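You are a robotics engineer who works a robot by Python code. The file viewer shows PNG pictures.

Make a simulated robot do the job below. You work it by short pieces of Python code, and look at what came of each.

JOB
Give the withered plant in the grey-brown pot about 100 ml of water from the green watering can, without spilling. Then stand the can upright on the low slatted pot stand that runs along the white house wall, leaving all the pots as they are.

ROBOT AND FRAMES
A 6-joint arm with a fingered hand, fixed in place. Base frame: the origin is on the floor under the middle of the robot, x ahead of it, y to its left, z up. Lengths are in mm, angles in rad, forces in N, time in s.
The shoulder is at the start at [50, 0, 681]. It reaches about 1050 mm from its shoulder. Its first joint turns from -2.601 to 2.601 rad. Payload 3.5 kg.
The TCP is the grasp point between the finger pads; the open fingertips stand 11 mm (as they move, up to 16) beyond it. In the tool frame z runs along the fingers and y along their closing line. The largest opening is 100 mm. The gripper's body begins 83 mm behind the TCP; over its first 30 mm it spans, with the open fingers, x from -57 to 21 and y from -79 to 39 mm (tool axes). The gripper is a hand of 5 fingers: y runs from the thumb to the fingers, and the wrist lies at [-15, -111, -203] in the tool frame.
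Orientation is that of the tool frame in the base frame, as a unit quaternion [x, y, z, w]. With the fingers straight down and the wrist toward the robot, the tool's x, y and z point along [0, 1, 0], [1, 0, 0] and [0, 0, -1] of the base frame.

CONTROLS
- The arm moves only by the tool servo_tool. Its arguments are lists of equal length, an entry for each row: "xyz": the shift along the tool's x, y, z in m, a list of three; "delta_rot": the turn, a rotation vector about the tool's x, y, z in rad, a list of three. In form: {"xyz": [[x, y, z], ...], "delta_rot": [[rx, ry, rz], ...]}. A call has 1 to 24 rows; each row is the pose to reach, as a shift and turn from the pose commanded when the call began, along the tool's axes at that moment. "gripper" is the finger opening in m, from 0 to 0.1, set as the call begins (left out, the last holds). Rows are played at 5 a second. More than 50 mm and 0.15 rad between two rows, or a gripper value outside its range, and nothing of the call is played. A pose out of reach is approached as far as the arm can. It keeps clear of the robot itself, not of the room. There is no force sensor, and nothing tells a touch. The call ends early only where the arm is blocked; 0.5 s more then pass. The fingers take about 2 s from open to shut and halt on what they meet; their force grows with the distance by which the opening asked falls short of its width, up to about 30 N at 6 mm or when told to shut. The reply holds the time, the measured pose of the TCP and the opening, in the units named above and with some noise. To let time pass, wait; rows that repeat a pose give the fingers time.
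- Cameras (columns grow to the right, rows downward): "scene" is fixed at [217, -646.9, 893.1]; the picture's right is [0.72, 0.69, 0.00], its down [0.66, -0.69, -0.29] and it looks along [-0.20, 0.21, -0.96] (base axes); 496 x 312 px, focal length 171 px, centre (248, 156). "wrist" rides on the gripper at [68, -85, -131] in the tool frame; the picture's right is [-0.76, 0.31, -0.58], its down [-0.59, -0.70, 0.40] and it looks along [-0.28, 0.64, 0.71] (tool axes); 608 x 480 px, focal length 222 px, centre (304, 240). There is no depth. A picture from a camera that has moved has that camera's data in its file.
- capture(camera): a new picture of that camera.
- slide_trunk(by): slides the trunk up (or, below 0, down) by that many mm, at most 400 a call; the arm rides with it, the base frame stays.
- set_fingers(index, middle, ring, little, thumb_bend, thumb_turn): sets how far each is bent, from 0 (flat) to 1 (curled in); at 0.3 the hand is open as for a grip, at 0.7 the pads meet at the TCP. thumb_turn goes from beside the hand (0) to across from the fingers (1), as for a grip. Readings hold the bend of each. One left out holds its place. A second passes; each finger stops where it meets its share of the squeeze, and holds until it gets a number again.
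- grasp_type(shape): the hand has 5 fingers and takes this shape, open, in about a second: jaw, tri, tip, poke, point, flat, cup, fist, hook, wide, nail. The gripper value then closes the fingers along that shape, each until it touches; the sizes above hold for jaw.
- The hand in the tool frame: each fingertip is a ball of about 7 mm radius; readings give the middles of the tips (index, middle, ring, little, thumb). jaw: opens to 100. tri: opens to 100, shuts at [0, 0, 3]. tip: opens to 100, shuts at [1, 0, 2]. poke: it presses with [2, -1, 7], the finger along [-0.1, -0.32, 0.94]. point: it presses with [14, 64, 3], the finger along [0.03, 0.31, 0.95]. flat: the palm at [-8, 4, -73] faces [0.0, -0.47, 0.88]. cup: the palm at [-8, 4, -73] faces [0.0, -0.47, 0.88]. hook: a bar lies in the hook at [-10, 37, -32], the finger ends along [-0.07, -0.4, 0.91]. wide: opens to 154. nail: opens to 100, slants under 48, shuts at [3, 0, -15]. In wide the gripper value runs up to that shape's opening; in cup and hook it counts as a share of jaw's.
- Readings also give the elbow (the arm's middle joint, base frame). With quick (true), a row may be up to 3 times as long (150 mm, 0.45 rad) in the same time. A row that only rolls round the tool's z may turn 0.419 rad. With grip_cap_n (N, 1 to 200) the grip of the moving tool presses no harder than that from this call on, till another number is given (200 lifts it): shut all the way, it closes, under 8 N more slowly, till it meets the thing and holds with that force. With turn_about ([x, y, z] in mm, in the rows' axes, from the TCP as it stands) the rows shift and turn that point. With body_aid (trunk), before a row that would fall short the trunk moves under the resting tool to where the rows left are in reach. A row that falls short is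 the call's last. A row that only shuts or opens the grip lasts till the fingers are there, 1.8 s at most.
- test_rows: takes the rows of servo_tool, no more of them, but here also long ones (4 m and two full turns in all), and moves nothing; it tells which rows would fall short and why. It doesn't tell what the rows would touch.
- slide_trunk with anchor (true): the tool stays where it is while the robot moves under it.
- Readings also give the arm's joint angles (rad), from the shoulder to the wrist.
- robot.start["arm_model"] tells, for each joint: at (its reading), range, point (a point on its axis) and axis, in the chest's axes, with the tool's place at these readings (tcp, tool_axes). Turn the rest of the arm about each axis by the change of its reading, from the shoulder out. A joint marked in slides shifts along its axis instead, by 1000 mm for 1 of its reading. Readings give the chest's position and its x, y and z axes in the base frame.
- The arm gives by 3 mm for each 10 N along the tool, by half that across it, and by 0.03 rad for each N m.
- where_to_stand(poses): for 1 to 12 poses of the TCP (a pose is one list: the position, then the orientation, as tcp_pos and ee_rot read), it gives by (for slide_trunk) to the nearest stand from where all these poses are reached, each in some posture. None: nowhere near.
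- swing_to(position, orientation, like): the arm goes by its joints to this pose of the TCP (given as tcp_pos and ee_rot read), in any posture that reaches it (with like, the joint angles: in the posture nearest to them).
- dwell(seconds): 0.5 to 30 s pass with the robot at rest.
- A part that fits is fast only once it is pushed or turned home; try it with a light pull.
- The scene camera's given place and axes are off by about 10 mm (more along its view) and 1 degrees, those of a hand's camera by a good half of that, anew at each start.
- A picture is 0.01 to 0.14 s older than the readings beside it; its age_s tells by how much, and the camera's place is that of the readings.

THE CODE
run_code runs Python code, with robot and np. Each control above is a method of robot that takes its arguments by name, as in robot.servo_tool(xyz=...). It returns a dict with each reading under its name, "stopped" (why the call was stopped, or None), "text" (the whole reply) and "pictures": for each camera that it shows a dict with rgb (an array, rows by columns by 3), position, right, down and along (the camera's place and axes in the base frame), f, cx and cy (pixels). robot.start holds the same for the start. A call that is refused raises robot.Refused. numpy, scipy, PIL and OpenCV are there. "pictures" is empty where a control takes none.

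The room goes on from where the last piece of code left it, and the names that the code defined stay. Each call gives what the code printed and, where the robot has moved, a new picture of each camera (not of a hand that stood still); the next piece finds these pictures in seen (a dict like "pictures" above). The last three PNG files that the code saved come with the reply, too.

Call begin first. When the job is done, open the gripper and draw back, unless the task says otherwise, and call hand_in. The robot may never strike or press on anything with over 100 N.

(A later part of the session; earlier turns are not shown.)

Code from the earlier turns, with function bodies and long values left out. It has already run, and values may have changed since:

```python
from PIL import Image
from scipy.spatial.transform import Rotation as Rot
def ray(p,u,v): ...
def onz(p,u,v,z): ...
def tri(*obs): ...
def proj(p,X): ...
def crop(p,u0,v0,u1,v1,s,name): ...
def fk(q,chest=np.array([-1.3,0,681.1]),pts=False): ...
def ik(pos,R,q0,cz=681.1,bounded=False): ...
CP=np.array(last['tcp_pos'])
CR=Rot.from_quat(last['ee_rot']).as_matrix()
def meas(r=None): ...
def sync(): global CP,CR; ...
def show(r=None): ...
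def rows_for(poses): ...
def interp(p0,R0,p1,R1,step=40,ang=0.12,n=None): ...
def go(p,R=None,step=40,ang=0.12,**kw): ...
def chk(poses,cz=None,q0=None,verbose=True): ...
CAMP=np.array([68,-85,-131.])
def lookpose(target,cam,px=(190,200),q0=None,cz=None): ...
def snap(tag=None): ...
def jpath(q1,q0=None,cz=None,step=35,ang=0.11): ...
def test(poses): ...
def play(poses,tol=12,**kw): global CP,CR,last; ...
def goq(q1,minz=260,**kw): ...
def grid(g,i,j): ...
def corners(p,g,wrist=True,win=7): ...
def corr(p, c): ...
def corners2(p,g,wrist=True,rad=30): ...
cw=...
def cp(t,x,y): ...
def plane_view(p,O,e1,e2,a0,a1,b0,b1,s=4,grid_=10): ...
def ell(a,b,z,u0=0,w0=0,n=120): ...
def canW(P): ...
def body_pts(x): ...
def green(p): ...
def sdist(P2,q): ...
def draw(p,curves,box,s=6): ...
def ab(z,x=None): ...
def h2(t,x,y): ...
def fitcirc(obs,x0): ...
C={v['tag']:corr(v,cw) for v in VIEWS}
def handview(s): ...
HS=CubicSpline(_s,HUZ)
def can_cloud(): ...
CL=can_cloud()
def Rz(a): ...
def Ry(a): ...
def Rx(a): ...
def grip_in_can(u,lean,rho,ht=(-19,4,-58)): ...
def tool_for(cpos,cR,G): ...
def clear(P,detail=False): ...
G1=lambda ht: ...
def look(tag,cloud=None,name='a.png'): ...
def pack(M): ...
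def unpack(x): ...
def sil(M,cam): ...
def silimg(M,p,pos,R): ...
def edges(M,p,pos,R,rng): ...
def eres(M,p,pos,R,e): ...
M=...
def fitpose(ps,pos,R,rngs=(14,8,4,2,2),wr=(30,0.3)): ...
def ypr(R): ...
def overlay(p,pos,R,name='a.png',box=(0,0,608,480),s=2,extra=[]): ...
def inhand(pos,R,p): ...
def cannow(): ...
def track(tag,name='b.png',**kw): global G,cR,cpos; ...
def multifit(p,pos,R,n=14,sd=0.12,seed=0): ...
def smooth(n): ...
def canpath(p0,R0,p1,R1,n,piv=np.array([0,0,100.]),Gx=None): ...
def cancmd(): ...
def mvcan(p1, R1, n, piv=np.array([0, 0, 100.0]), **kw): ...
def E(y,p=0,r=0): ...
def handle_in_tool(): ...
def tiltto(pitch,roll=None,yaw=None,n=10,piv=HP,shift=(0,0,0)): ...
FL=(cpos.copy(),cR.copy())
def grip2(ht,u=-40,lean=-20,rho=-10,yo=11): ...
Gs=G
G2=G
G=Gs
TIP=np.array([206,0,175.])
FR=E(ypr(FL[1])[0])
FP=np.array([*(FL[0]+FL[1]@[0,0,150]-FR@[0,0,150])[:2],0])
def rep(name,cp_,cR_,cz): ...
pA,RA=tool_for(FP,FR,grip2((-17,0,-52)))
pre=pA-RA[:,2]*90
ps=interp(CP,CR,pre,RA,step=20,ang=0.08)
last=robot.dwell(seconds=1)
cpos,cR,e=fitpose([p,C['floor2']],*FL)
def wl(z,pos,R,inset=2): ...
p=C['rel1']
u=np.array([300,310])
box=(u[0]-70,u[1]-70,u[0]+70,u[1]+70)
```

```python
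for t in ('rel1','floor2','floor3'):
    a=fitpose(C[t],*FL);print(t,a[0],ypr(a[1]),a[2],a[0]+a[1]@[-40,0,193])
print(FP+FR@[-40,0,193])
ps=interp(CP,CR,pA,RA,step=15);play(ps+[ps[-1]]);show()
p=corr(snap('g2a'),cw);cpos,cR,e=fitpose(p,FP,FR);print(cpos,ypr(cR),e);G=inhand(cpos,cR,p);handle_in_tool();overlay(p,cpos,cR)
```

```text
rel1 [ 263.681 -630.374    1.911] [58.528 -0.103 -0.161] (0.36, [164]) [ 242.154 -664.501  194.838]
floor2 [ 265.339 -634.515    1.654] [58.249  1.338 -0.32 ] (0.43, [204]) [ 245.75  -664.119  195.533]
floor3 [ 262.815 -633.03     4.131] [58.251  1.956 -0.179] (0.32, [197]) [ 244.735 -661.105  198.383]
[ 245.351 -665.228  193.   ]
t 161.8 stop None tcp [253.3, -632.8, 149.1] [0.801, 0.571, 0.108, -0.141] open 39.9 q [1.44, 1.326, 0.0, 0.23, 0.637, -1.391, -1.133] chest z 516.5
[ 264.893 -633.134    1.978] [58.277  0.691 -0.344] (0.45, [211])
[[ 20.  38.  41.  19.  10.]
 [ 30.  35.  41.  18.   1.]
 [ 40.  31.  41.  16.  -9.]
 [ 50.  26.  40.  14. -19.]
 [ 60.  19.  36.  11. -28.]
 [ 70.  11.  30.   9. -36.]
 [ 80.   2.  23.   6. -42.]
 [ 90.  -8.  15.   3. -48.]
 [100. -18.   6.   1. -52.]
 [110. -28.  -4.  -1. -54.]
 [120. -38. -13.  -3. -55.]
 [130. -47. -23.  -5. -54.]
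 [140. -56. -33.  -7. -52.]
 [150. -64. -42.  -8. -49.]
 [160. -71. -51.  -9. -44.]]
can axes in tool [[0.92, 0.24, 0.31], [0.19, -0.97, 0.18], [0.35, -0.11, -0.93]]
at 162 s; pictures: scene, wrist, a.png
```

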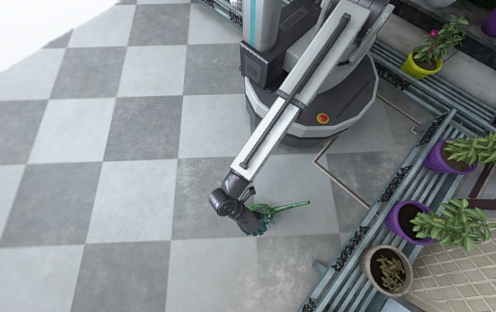

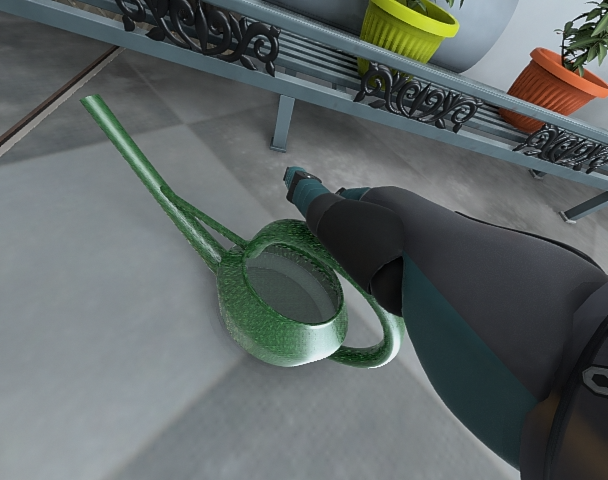

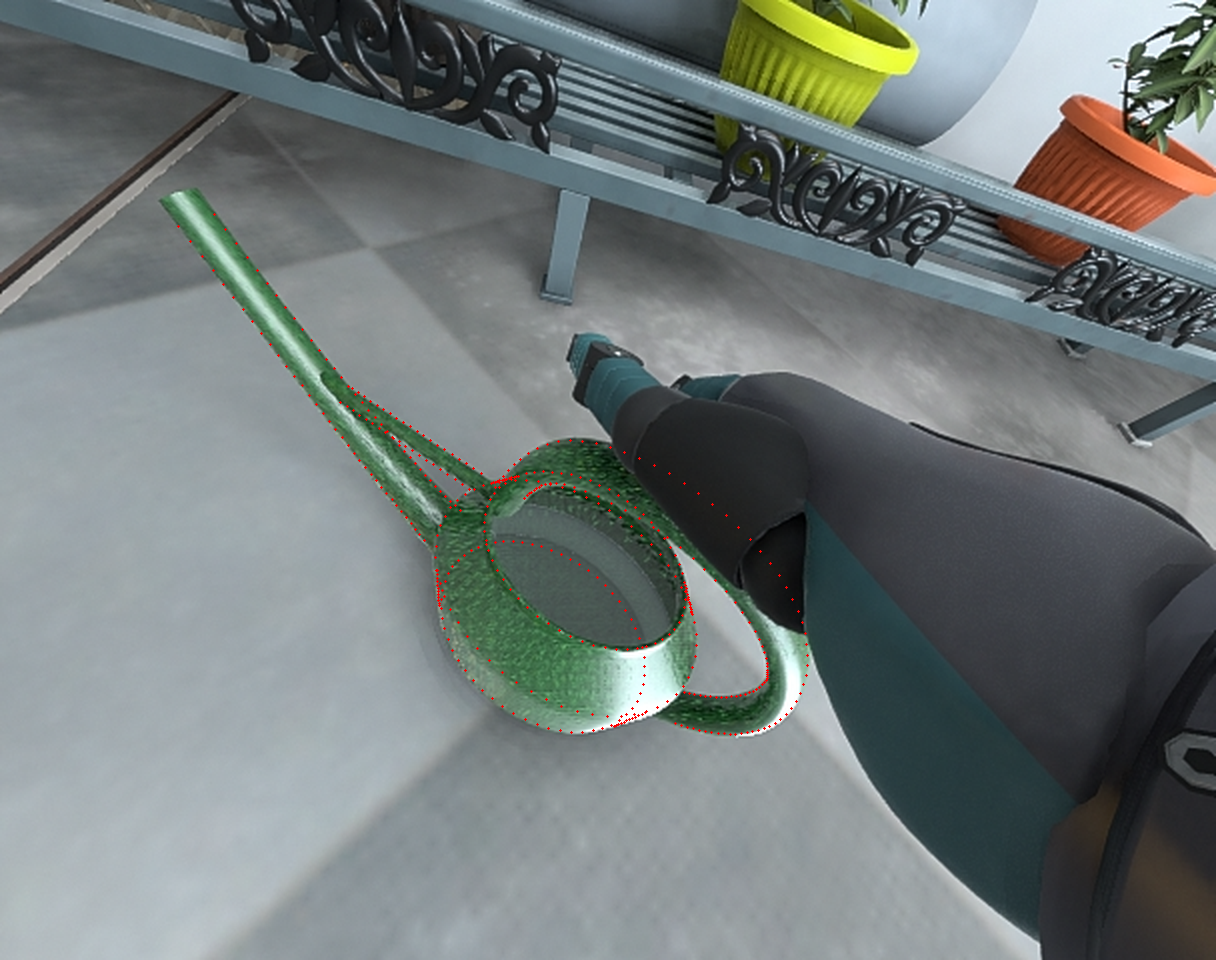

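```python
C['g2a']=p
play([(CP,CR)]*5,gripper=0.05);print(last['fingertips'])
pB,_=tool_for(FP,FR,grip2((-17,-2,-60)))
go(pB,RA,step=4,gripper=0.025);play([(CP,CR)]*3);print(last['fingertips'])
p=corr(snap('g2b'),cw);cpos,cR,e=fitpose(p,FP,FR);print(cpos,ypr(cR),e);G=inhand(cpos,cR,p)
play([(CP,CR)]*10,gripper=0.0);last=robot.dwell(seconds=3);print(last['fingertips'])
track('g2c');handle_in_tool()
```

```text
[[7.3, 7.6, -23.1], [-9.5, 30.8, -6.7], [-27.0, 14.9, -15.6], [-44.4, 4.3, -31.1], [41.3, 51.0, -41.5]]
t 164.4 stop None tcp [254.5, -631.4, 140.0] [0.802, 0.571, 0.109, -0.141] open 11.1 q [1.438, 1.316, 0.0, 0.23, 0.639, -1.381, -1.138] chest z 516.5
[[7.8, 1.5, -28.2], [-11.0, 0.7, -23.0], [-27.6, -2.5, -28.3], [-42.5, -3.9, -39.3], [48.8, 48.1, -39.2]]
[ 271.869 -638.959   -5.123] [54.147 -0.881 -2.822] (0.4, [51])
[[5.8, -16.9, -57.3], [-9.7, -21.0, -60.8], [-25.6, -19.9, -58.3], [-42.0, -13.4, -54.8], [39.1, 52.2, -41.8]]
g2c can [ 272.68  -639.983  -24.444] ypr [50.461 -1.384  0.416] (0.42, [109]) slip deg [ 3.186  0.06  -3.699] bend [1.0, 1.0, 1.0, 0.98, 0.77, 0.13]
[[ 20.  38.  24.  38.  20.]
 [ 30.  35.  24.  36.  10.]
 [ 40.  31.  24.  33.   0.]
 [ 50.  26.  22.  31.  -9.]
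 [ 60.  19.  18.  28. -18.]
 [ 70.  11.  13.  24. -26.]
 [ 80.   2.   6.  20. -32.]
 [ 90.  -8.  -2.  16. -36.]
 [100. -18. -11.  13. -40.]
 [110. -28. -20.   9. -41.]
 [120. -38. -30.   6. -42.]
 [130. -47. -39.   3. -41.]
 [140. -56. -49.   0. -38.]
 [150. -64. -58.  -2. -35.]
 [160. -71. -66.  -4. -30.]]
can axes in tool [[0.89, 0.36, 0.26], [0.32, -0.93, 0.21], [0.32, -0.1, -0.94]]
at 172 s; pictures: scene, wrist, b.png
```

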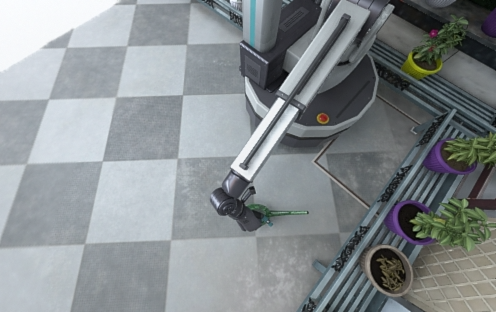

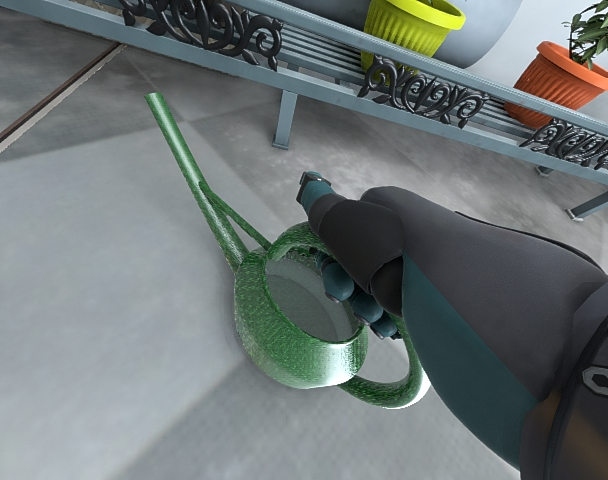

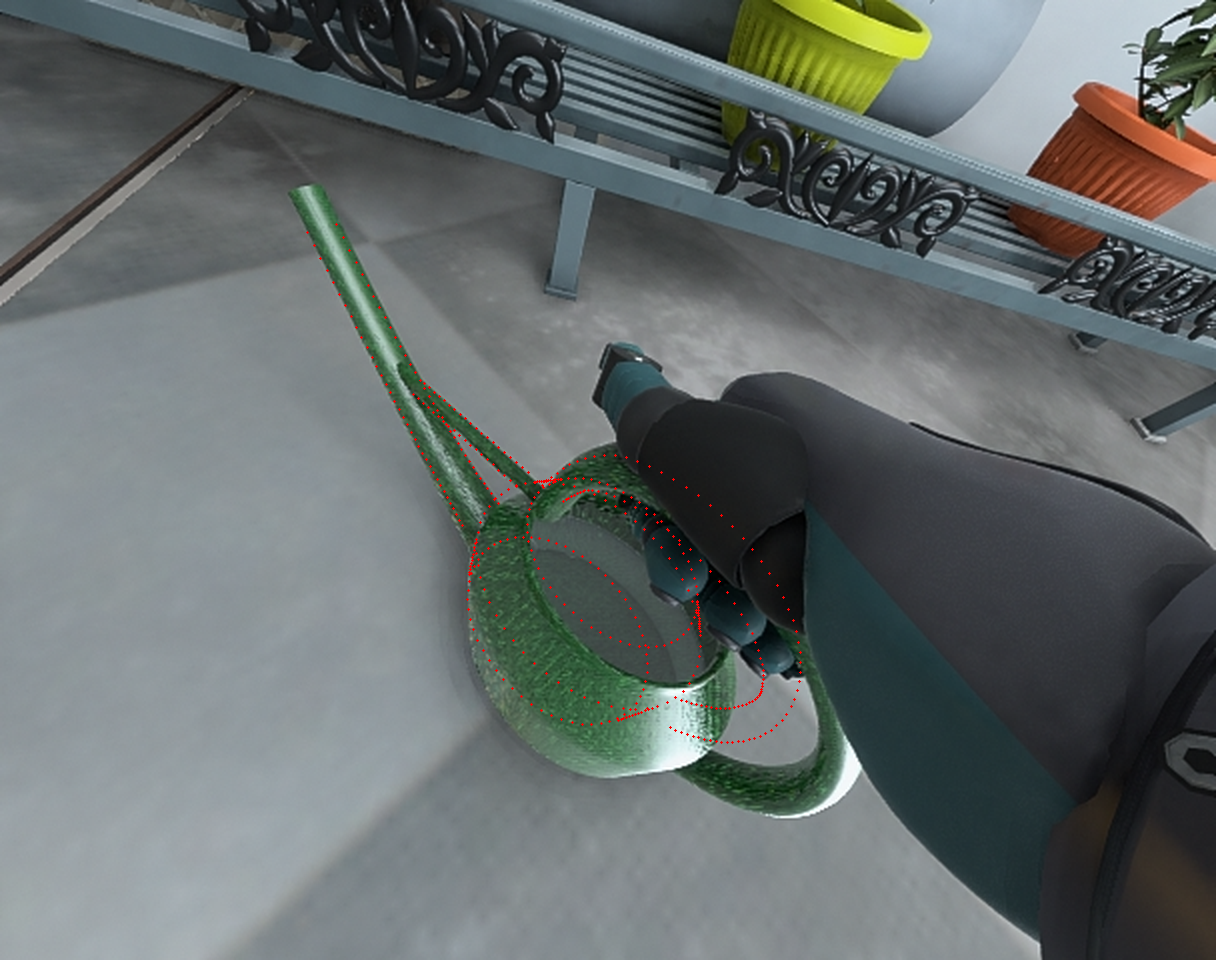

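```python
p=C['g2c'];cpos,cR,e=multifit(p,FP+[-5,0,5],E(47,3),sd=0.08);print(cpos,ypr(cR),e);overlay(p,cpos,cR);G=inhand(cpos,cR,p);handle_in_tool()
def track(tag,name='b.png',nmin=150):
    global G,cpos,cR
    p=corr(snap(tag),cw);C[tag]=p
    a=fitpose(p,*cannow())
    if sum(a[2][1])<nmin or a[2][0]>0.55: a=multifit(p,*cannow(),n=12,sd=0.08)
    cpos,cR,e=a;G2=inhand(cpos,cR,p)
    print(tag,'can',cpos,'ypr',ypr(cR),e,'slip deg',np.degrees(Rot.from_matrix(G[1]@G2[1].T).as_rotvec()),'bend',last['bend']);G=G2
    if name: overlay(p,cpos,cR,name)
    return p
```

```text
[ 247.778 -646.066    4.708] [47.33   3.114  0.297] (0.37, [180])
[[ 20.  38.  29.  20.  -4.]
 [ 30.  35.  30.  18. -14.]
 [ 40.  31.  30.  16. -24.]
 [ 50.  26.  29.  13. -34.]
 [ 60.  19.  27.   9. -42.]
 [ 70.  11.  22.   6. -50.]
 [ 80.   2.  15.   1. -57.]
 [ 90.  -8.   8.  -3. -62.]
 [100. -18.  -0.  -7. -66.]
 [110. -28.  -9. -11. -68.]
 [120. -38. -18. -15. -69.]
 [130. -47. -28. -19. -69.]
 [140. -56. -37. -22. -67.]
 [150. -64. -46. -25. -64.]
 [160. -71. -55. -28. -60.]]
can axes in tool [[0.85, 0.42, 0.32], [0.36, -0.9, 0.23], [0.39, -0.07, -0.92]]
at 172 s; pictures: a.png
```

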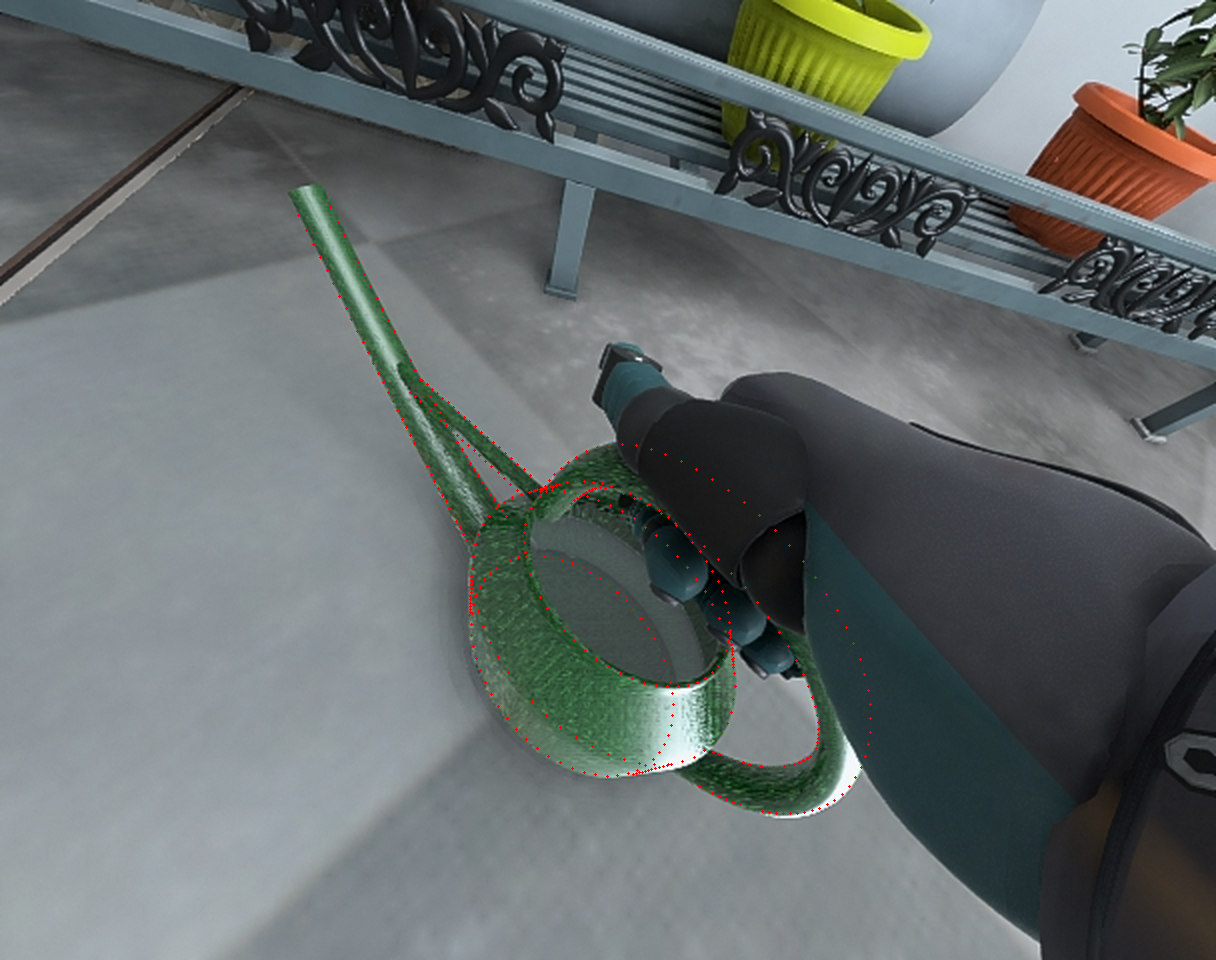

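```python
play([(CP,CR)]*6,gripper=0.045);last=robot.dwell(seconds=1);print(last['fingertips']);track('g2d',None)
FR=E(ypr(cR)[0]);FP=cpos+cR@[0,0,170]-FR@[0,0,170];FP[2]=1.5;print(FP)
pB,RB=tool_for(FP,FR,grip2((-17,0,-69),yo=6))
go(pB,RB,step=4,ang=0.03);last=robot.dwell(seconds=0.5)
p=corr(snap('g2e'),cw);cpos,cR,e=fitpose(p,FP,FR);print(cpos,ypr(cR),e);G=inhand(cpos,cR,p);handle_in_tool();overlay(p,cpos,cR)
```

```text
[[6.9, 9.3, -20.3], [-10.0, 11.2, -15.1], [-27.0, 6.3, -20.0], [-44.6, 3.2, -32.0], [49.3, 48.8, -38.7]]
g2d can [ 249.737 -649.038    1.659] ypr [48.458  0.633 -0.646] (0.43, [201]) slip deg [-1.076 -2.858  1.29 ] bend [0.78, 0.75, 0.76, 0.8, 0.71, 0.13]
[ 249.548 -646.361    1.5  ]
t 177.8 stop None tcp [236.4, -639.7, 137.0] [0.866, 0.465, 0.12, -0.139] open 17.8 q [1.466, 1.306, 0.0, 0.211, 0.628, -1.257, -0.951] chest z 516.5
[ 250.563 -647.401    2.112] [48.413  0.66  -0.463] (0.48, [197])
[[ 20.  38.  44.  20.  -2.]
 [ 30.  35.  44.  18. -12.]
 [ 40.  31.  44.  16. -22.]
 [ 50.  26.  42.  14. -32.]
 [ 60.  19.  39.  12. -41.]
 [ 70.  11.  33.  10. -49.]
 [ 80.   2.  25.   8. -55.]
 [ 90.  -8.  17.   6. -61.]
 [100. -18.   8.   4. -65.]
 [110. -28.  -1.   2. -67.]
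 [120. -38. -11.   1. -68.]
 [130. -47. -21.   0. -67.]
 [140. -56. -31.  -1. -66.]
 [150. -64. -41.  -1. -63.]
 [160. -71. -50.  -1. -58.]]
can axes in tool [[0.93, 0.16, 0.33], [0.11, -0.98, 0.18], [0.35, -0.13, -0.93]]
at 178 s; pictures: scene, wrist, a.png
```

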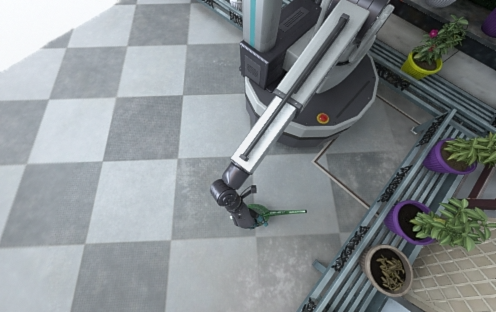

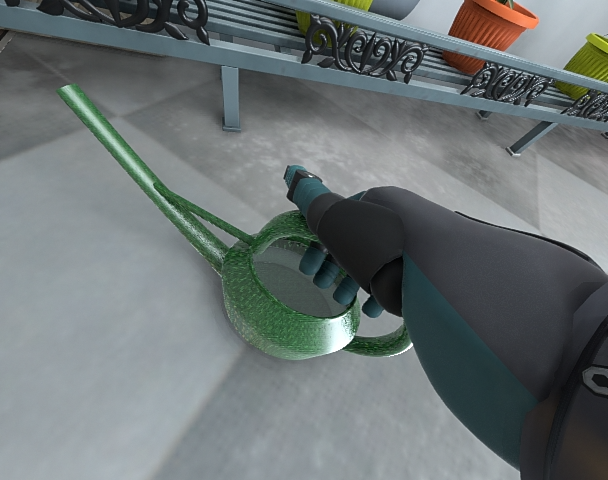

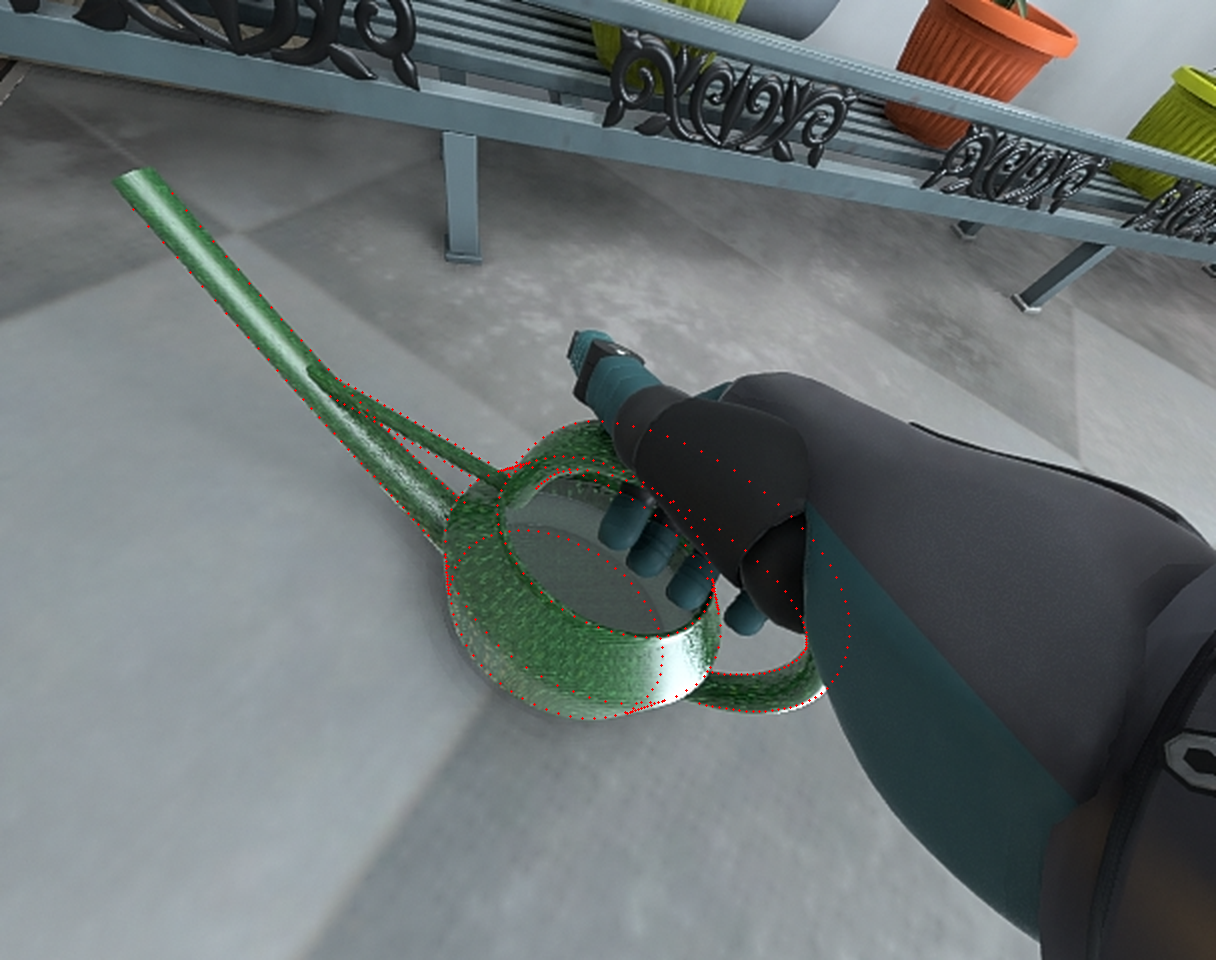

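```python
C['g2e']=p
print(CP-meas()[0])
play([(CP,CR)]*10,gripper=0.0);last=robot.dwell(seconds=4);print(last['fingertips'])
track('g2f');handle_in_tool()
```

```text
[ 1.761  0.91  -0.888]
[[6.7, -17.7, -56.8], [-9.7, -20.9, -62.3], [-26.0, -24.0, -69.7], [-41.8, -13.8, -54.8], [49.4, 48.0, -39.2]]
g2f can [ 248.966 -646.847    2.245] ypr [47.84   0.441 -0.4  ] (0.49, [171]) slip deg [-0.089  0.094 -0.523] bend [1.0, 1.0, 1.0, 0.98, 0.72, 0.13]
[[ 20.  38.  42.  18.  -4.]
 [ 30.  35.  42.  17. -14.]
 [ 40.  31.  42.  15. -24.]
 [ 50.  26.  40.  13. -34.]
 [ 60.  19.  37.  10. -43.]
 [ 70.  11.  31.   8. -51.]
 [ 80.   2.  24.   6. -57.]
 [ 90.  -8.  15.   4. -63.]
 [100. -18.   6.   2. -66.]
 [110. -28.  -3.   1. -69.]
 [120. -38. -13.  -1. -70.]
 [130. -47. -23.  -2. -69.]
 [140. -56. -33.  -3. -68.]
 [150. -64. -43.  -3. -64.]
 [160. -71. -52.  -4. -60.]]
can axes in tool [[0.93, 0.17, 0.33], [0.12, -0.98, 0.19], [0.35, -0.14, -0.93]]
at 186 s; pictures: scene, wrist, b.png
```

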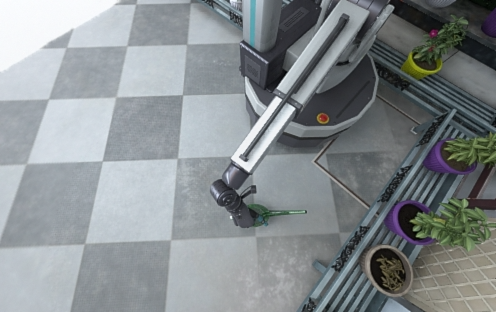

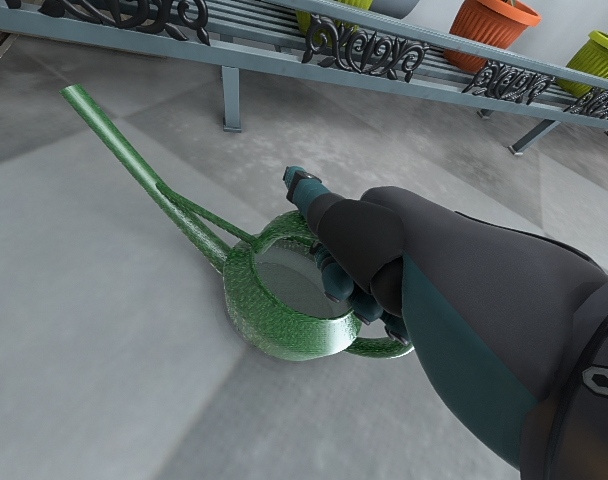

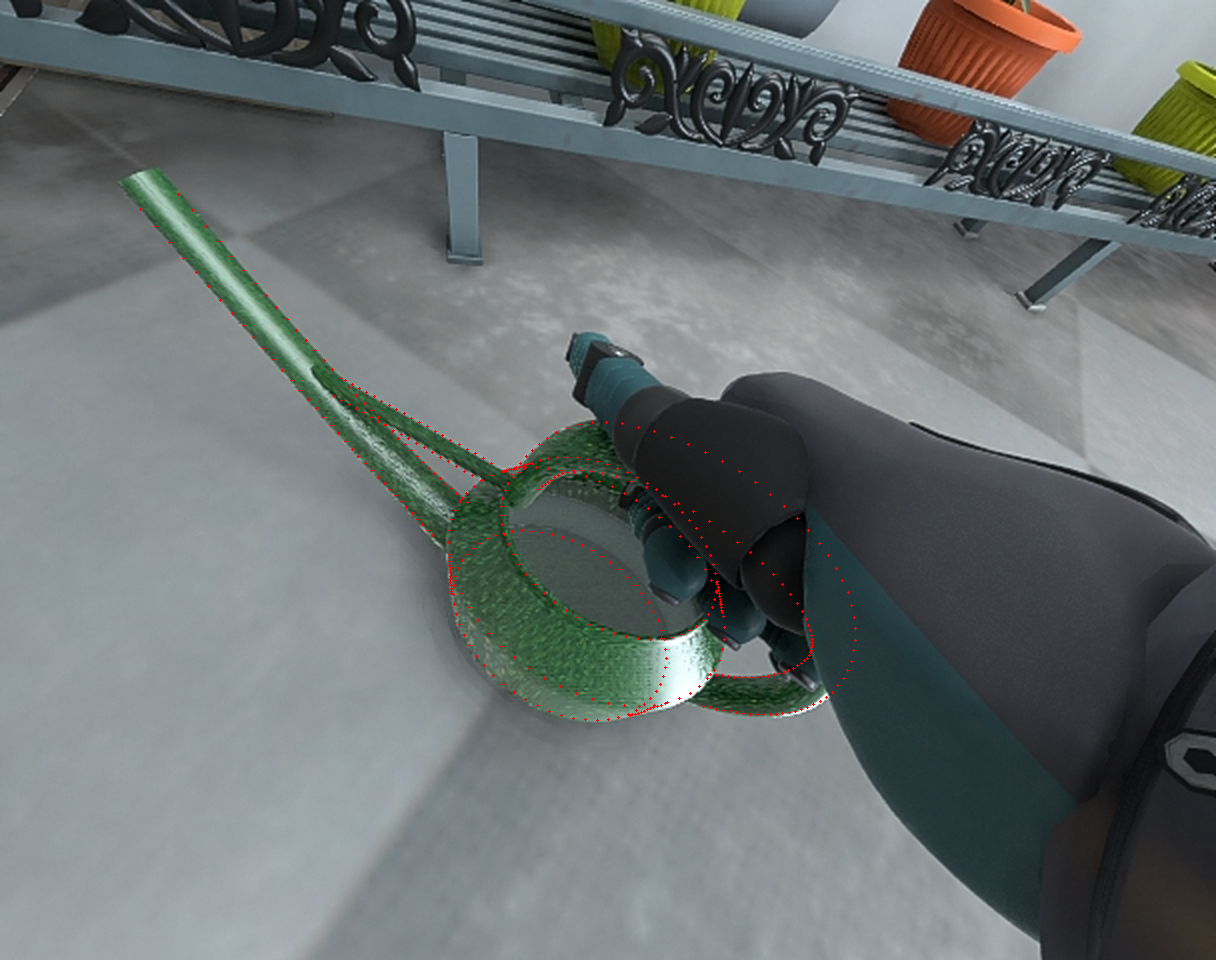

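```python
last=robot.set_fingers(thumb_turn=0.4,thumb_bend=1.0);print(last['bend'],last['fingertips'])
last=robot.dwell(seconds=1.5);print(last['bend'],last['fingertips']);track('g2g','a.png')
go(CP+[0,0,12.],step=3);last=robot.dwell(seconds=1.5);track('g2h');print(last['fingertips'])
print('lowest',(CL@cR.T+cpos)[:,2].min())
```

```text
[1.0, 1.0, 1.0, 0.98, 0.92, 0.19] [[6.9, -18.5, -59.3], [-10.1, -21.8, -65.4], [-26.0, -24.0, -69.7], [-42.5, -15.4, -54.0], [49.1, 34.2, -34.1]]
[1.0, 1.0, 1.0, 0.99, 0.94, 0.5] [[7.1, -17.8, -57.8], [-10.1, -21.8, -65.4], [-26.0, -24.0, -69.7], [-41.6, -15.1, -55.5], [44.8, 24.7, -33.7]]
g2g can [ 245.465 -648.273    1.278] ypr [50.678  1.163 -0.348] (0.45, [155]) slip deg [0.176 0.577 3.176] bend [1.0, 1.0, 1.0, 0.99, 0.94, 0.5]
t 189.4 stop None tcp [235.7, -638.1, 145.7] [0.866, 0.464, 0.121, -0.14] open 38.9 q [1.466, 1.318, 0.0, 0.208, 0.627, -1.271, -0.942] chest z 516.5
g2h can [ 232.904 -655.976    6.234] ypr [52.19   4.95   0.607] (0.43, [149]) slip deg [0.758 3.752 1.313] bend [1.0, 1.0, 1.0, 0.99, 0.84, 0.42]
[[5.6, -17.4, -56.4], [-10.1, -21.8, -65.4], [-26.0, -24.0, -69.7], [-41.6, -15.1, -55.5], [43.9, 14.9, -37.0]]
lowest -0.15784241752660044
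at 191 s; pictures: scene, wrist, a.png, b.png
```

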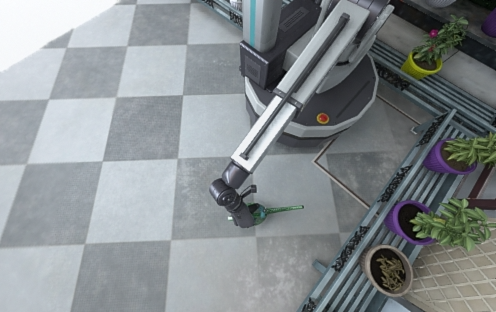

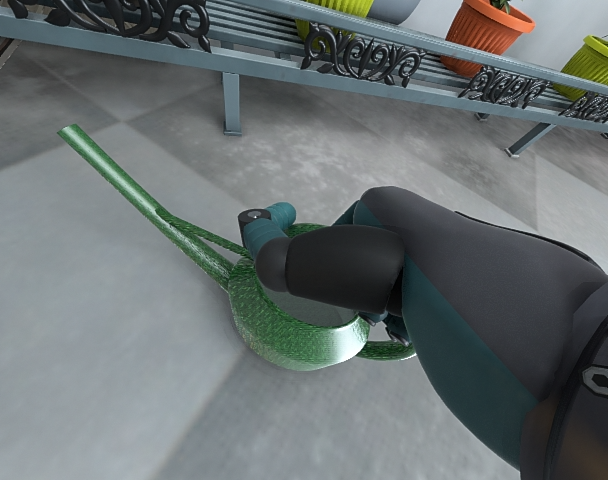

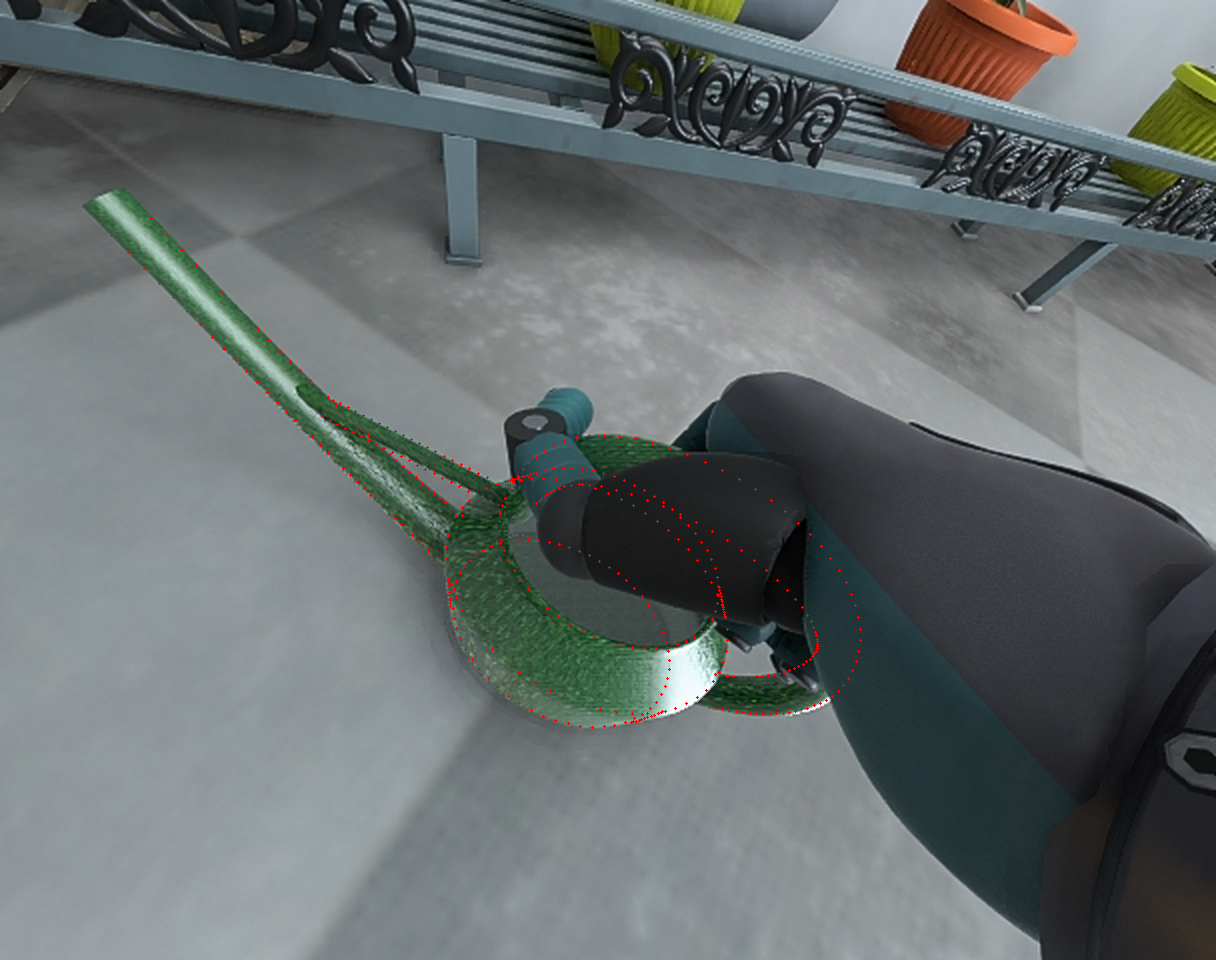

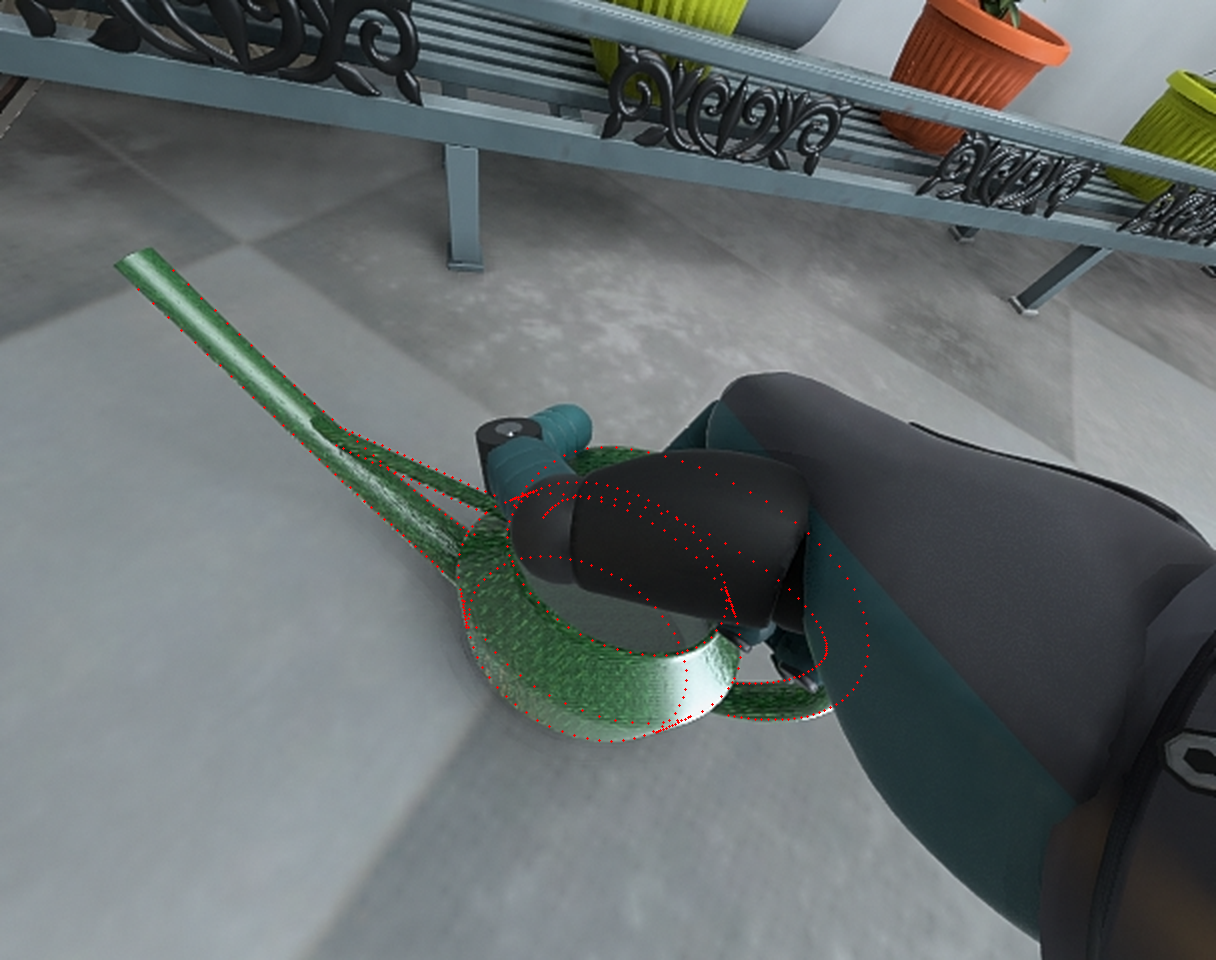

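```python
play([(CP,CR)]*6,gripper=0.0);last=robot.dwell(seconds=1);print(last['shape'],last['fingertips'])
go(CP+[0,0,-10.],step=3);last=robot.dwell(seconds=2);track('g2i',None);print(last['fingertips'])
for k in range(2):
    go(CP+[0,0,12.],step=3);last=robot.dwell(seconds=1.5);track('g2j%d'%k);print(last['fingertips'],'lowest',(CL@cR.T+cpos)[:,2].min())
handle_in_tool()
```

```text
hook [[7.1, -17.1, -51.7], [-10.4, -19.9, -60.3], [-26.2, -22.2, -64.4], [-42.2, -14.2, -53.4], [38.9, 51.8, -41.2]]
t 195.1 stop None tcp [235.7, -637.8, 138.2] [0.866, 0.465, 0.122, -0.139] open 0.0 q [1.468, 1.306, 0.0, 0.209, 0.632, -1.26, -0.953] chest z 516.5
g2i can [ 234.374 -653.887    2.821] ypr [49.538  1.424  0.336] (0.46, [174]) slip deg [ 0.049 -3.488 -2.679] bend [1.0, 1.0, 1.0, 0.99, 0.76, 0.13]
[[7.6, -17.5, -55.3], [-9.9, -21.2, -61.8], [-26.5, -23.9, -70.0], [-41.3, -15.4, -55.0], [38.9, 51.8, -41.2]]
t 198.4 stop None tcp [236.0, -639.6, 148.6] [0.866, 0.465, 0.12, -0.14] open 0.0 q [1.466, 1.323, 0.0, 0.209, 0.625, -1.272, -0.939] chest z 516.5
g2j0 can [ 236.158 -653.333   10.577] ypr [50.964  0.718  0.744] (0.43, [160]) slip deg [ 0.132 -0.713  1.384] bend [1.0, 1.0, 1.0, 1.0, 0.76, 0.13]
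[[5.8, -17.2, -54.8], [-9.8, -21.1, -62.2], [-26.0, -23.8, -70.7], [-42.1, -16.1, -57.2], [38.9, 51.8, -41.2]] lowest 9.439812412678332
t 201.9 stop None tcp [237.6, -639.3, 160.6] [0.866, 0.465, 0.121, -0.141] open 0.0 q [1.466, 1.34, 0.0, 0.206, 0.623, -1.288, -0.929] chest z 516.5
g2j1 can [ 228.37  -658.727   23.98 ] ypr [49.148  3.779  1.472] (0.45, [174]) slip deg [ 0.798  3.026 -1.874] bend [1.0, 1.0, 1.0, 1.0, 0.76, 0.13]
[[7.7, -16.6, -54.9], [-9.8, -21.1, -62.2], [-26.0, -23.8, -70.7], [-41.2, -20.4, -66.7], [38.9, 51.8, -41.2]] lowest 18.937465630585834
[[ 20.  38.  28.  12.  -3.]
 [ 30.  35.  29.  11. -12.]
 [ 40.  31.  29.   9. -22.]
 [ 50.  26.  28.   8. -32.]
 [ 60.  19.  25.   6. -42.]
 [ 70.  11.  19.   4. -50.]
 [ 80.   2.  12.   2. -57.]
 [ 90.  -8.   4.   0. -63.]
 [100. -18.  -5.  -1. -67.]
 [110. -28. -14.  -3. -70.]
 [120. -38. -24.  -4. -72.]
 [130. -47. -34.  -5. -72.]
 [140. -56. -44.  -6. -71.]
 [150. -64. -53.  -7. -68.]
 [160. -71. -63.  -7. -64.]]
can axes in tool [[0.91, 0.16, 0.38], [0.11, -0.98, 0.15], [0.4, -0.1, -0.91]]
at 203 s; pictures: scene, wrist, b.png
```

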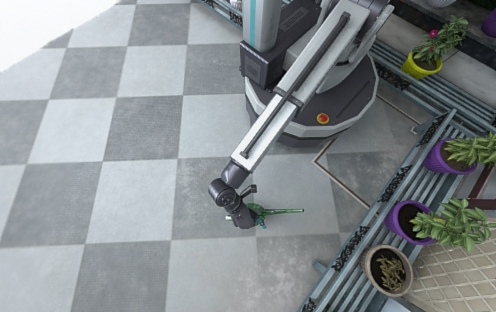

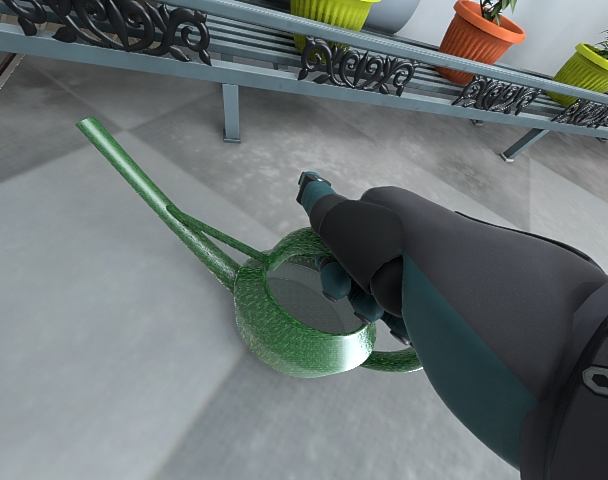

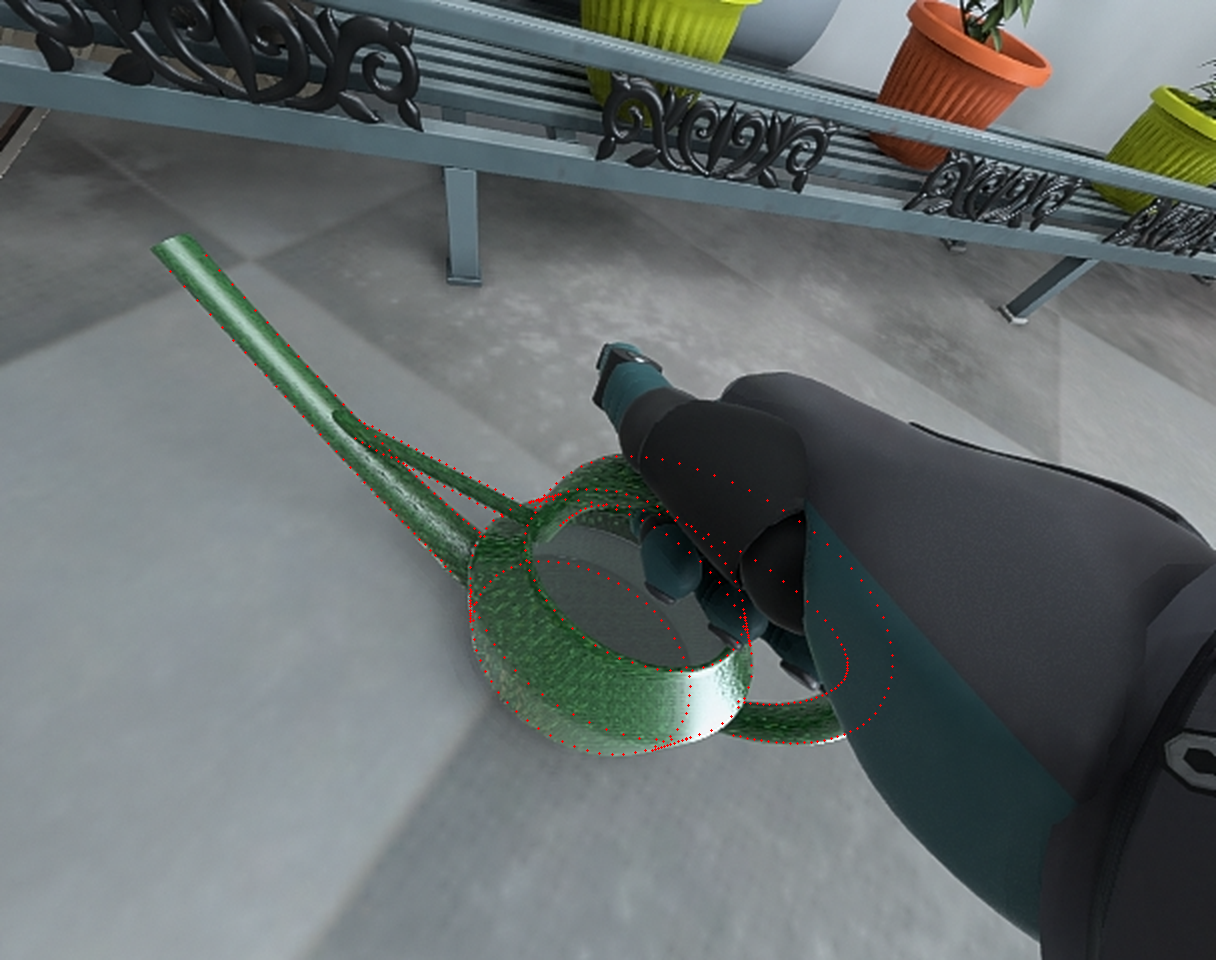

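```python
HP=np.array([-35,0,193.])
go(CP+[0,0,25.],step=4);last=robot.dwell(seconds=1.5);track('u0',None)
for pt in (9,14,18):
    tiltto(pt,n=8,piv=HP);last=robot.dwell(seconds=2);track('u%d'%pt);print(last['fingertips'],'lowest',(CL@cR.T+cpos)[:,2].min())
handle_in_tool()
```

```text
t 205.2 stop None tcp [237.2, -638.9, 186.2] [0.866, 0.465, 0.122, -0.141] open 0.0 q [1.466, 1.375, 0.0, 0.201, 0.618, -1.316, -0.906] chest z 516.5
u0 can [ 228.394 -657.879   49.718] ypr [49.295  3.698  1.699] (0.42, [179]) slip deg [0.257 0.028 0.165] bend [1.0, 1.0, 1.0, 1.0, 0.76, 0.13]
t 208.8 stop None tcp [233.5, -643.0, 182.4] [0.874, 0.464, 0.078, -0.124] open 0.0 q [1.45, 1.381, 0.0, 0.19, 0.557, -1.253, -0.916] chest z 516.5
u9 can [ 217.985 -669.601   47.566] ypr [49.486  8.39   1.744] (0.45, [177]) slip deg [ 0.07  -0.661  0.13 ] bend [1.0, 1.0, 1.0, 1.0, 0.76, 0.13]
[[7.3, -17.2, -56.2], [-9.8, -21.1, -62.2], [-26.0, -23.8, -70.7], [-40.9, -20.7, -67.9], [38.9, 51.8, -41.2]] lowest 36.67447525812558
t 212.5 stop None tcp [228.7, -647.0, 179.0] [0.879, 0.463, 0.034, -0.107] open 0.0 q [1.435, 1.382, 0.0, 0.182, 0.49, -1.185, -0.923] chest z 516.5
u14 can [ 209.777 -685.248   46.885] ypr [49.229 13.045  0.78 ] (0.41, [165]) slip deg [-0.999 -0.911 -0.214] bend [1.0, 1.0, 1.0, 1.0, 0.76, 0.13]
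[[7.3, -17.2, -56.2], [-9.8, -21.1, -62.2], [-26.0, -23.8, -70.7], [-40.9, -20.7, -67.9], [38.9, 51.8, -41.2]] lowest 30.204281993083725
t 216.6 stop None tcp [224.7, -652.9, 175.7] [0.883, 0.461, -0.008, -0.091] open 0.0 q [1.419, 1.381, 0.0, 0.171, 0.426, -1.115, -0.925] chest z 516.5
u18 can [ 200.923 -695.689   45.672] ypr [49.383 17.535  0.549] (0.44, [157]) slip deg [-0.322 -0.684  0.102] bend [1.0, 1.0, 1.0, 1.0, 0.76, 0.13]
[[6.5, -17.2, -56.0], [-9.8, -21.1, -62.2], [-26.0, -23.8, -70.7], [-40.9, -20.7, -67.9], [38.9, 51.8, -41.2]] lowest 23.40688401575537
[[ 20.  38.  32.  14.  -1.]
 [ 30.  35.  33.  13. -11.]
 [ 40.  31.  33.  11. -21.]
 [ 50.  26.  31.   9. -31.]
 [ 60.  19.  28.   7. -40.]
 [ 70.  11.  22.   6. -48.]
 [ 80.   2.  15.   4. -55.]
 [ 90.  -8.   6.   2. -60.]
 [100. -18.  -3.   0. -65.]
 [110. -28. -12.  -1. -67.]
 [120. -38. -22.  -2. -68.]
 [130. -47. -32.  -3. -68.]
 [140. -56. -42.  -4. -66.]
 [150. -64. -51.  -4. -63.]
 [160. -71. -61.  -5. -59.]]
can axes in tool [[0.93, 0.15, 0.35], [0.1, -0.98, 0.17], [0.36, -0.12, -0.92]]
at 219 s; pictures: scene, wrist, b.png
```

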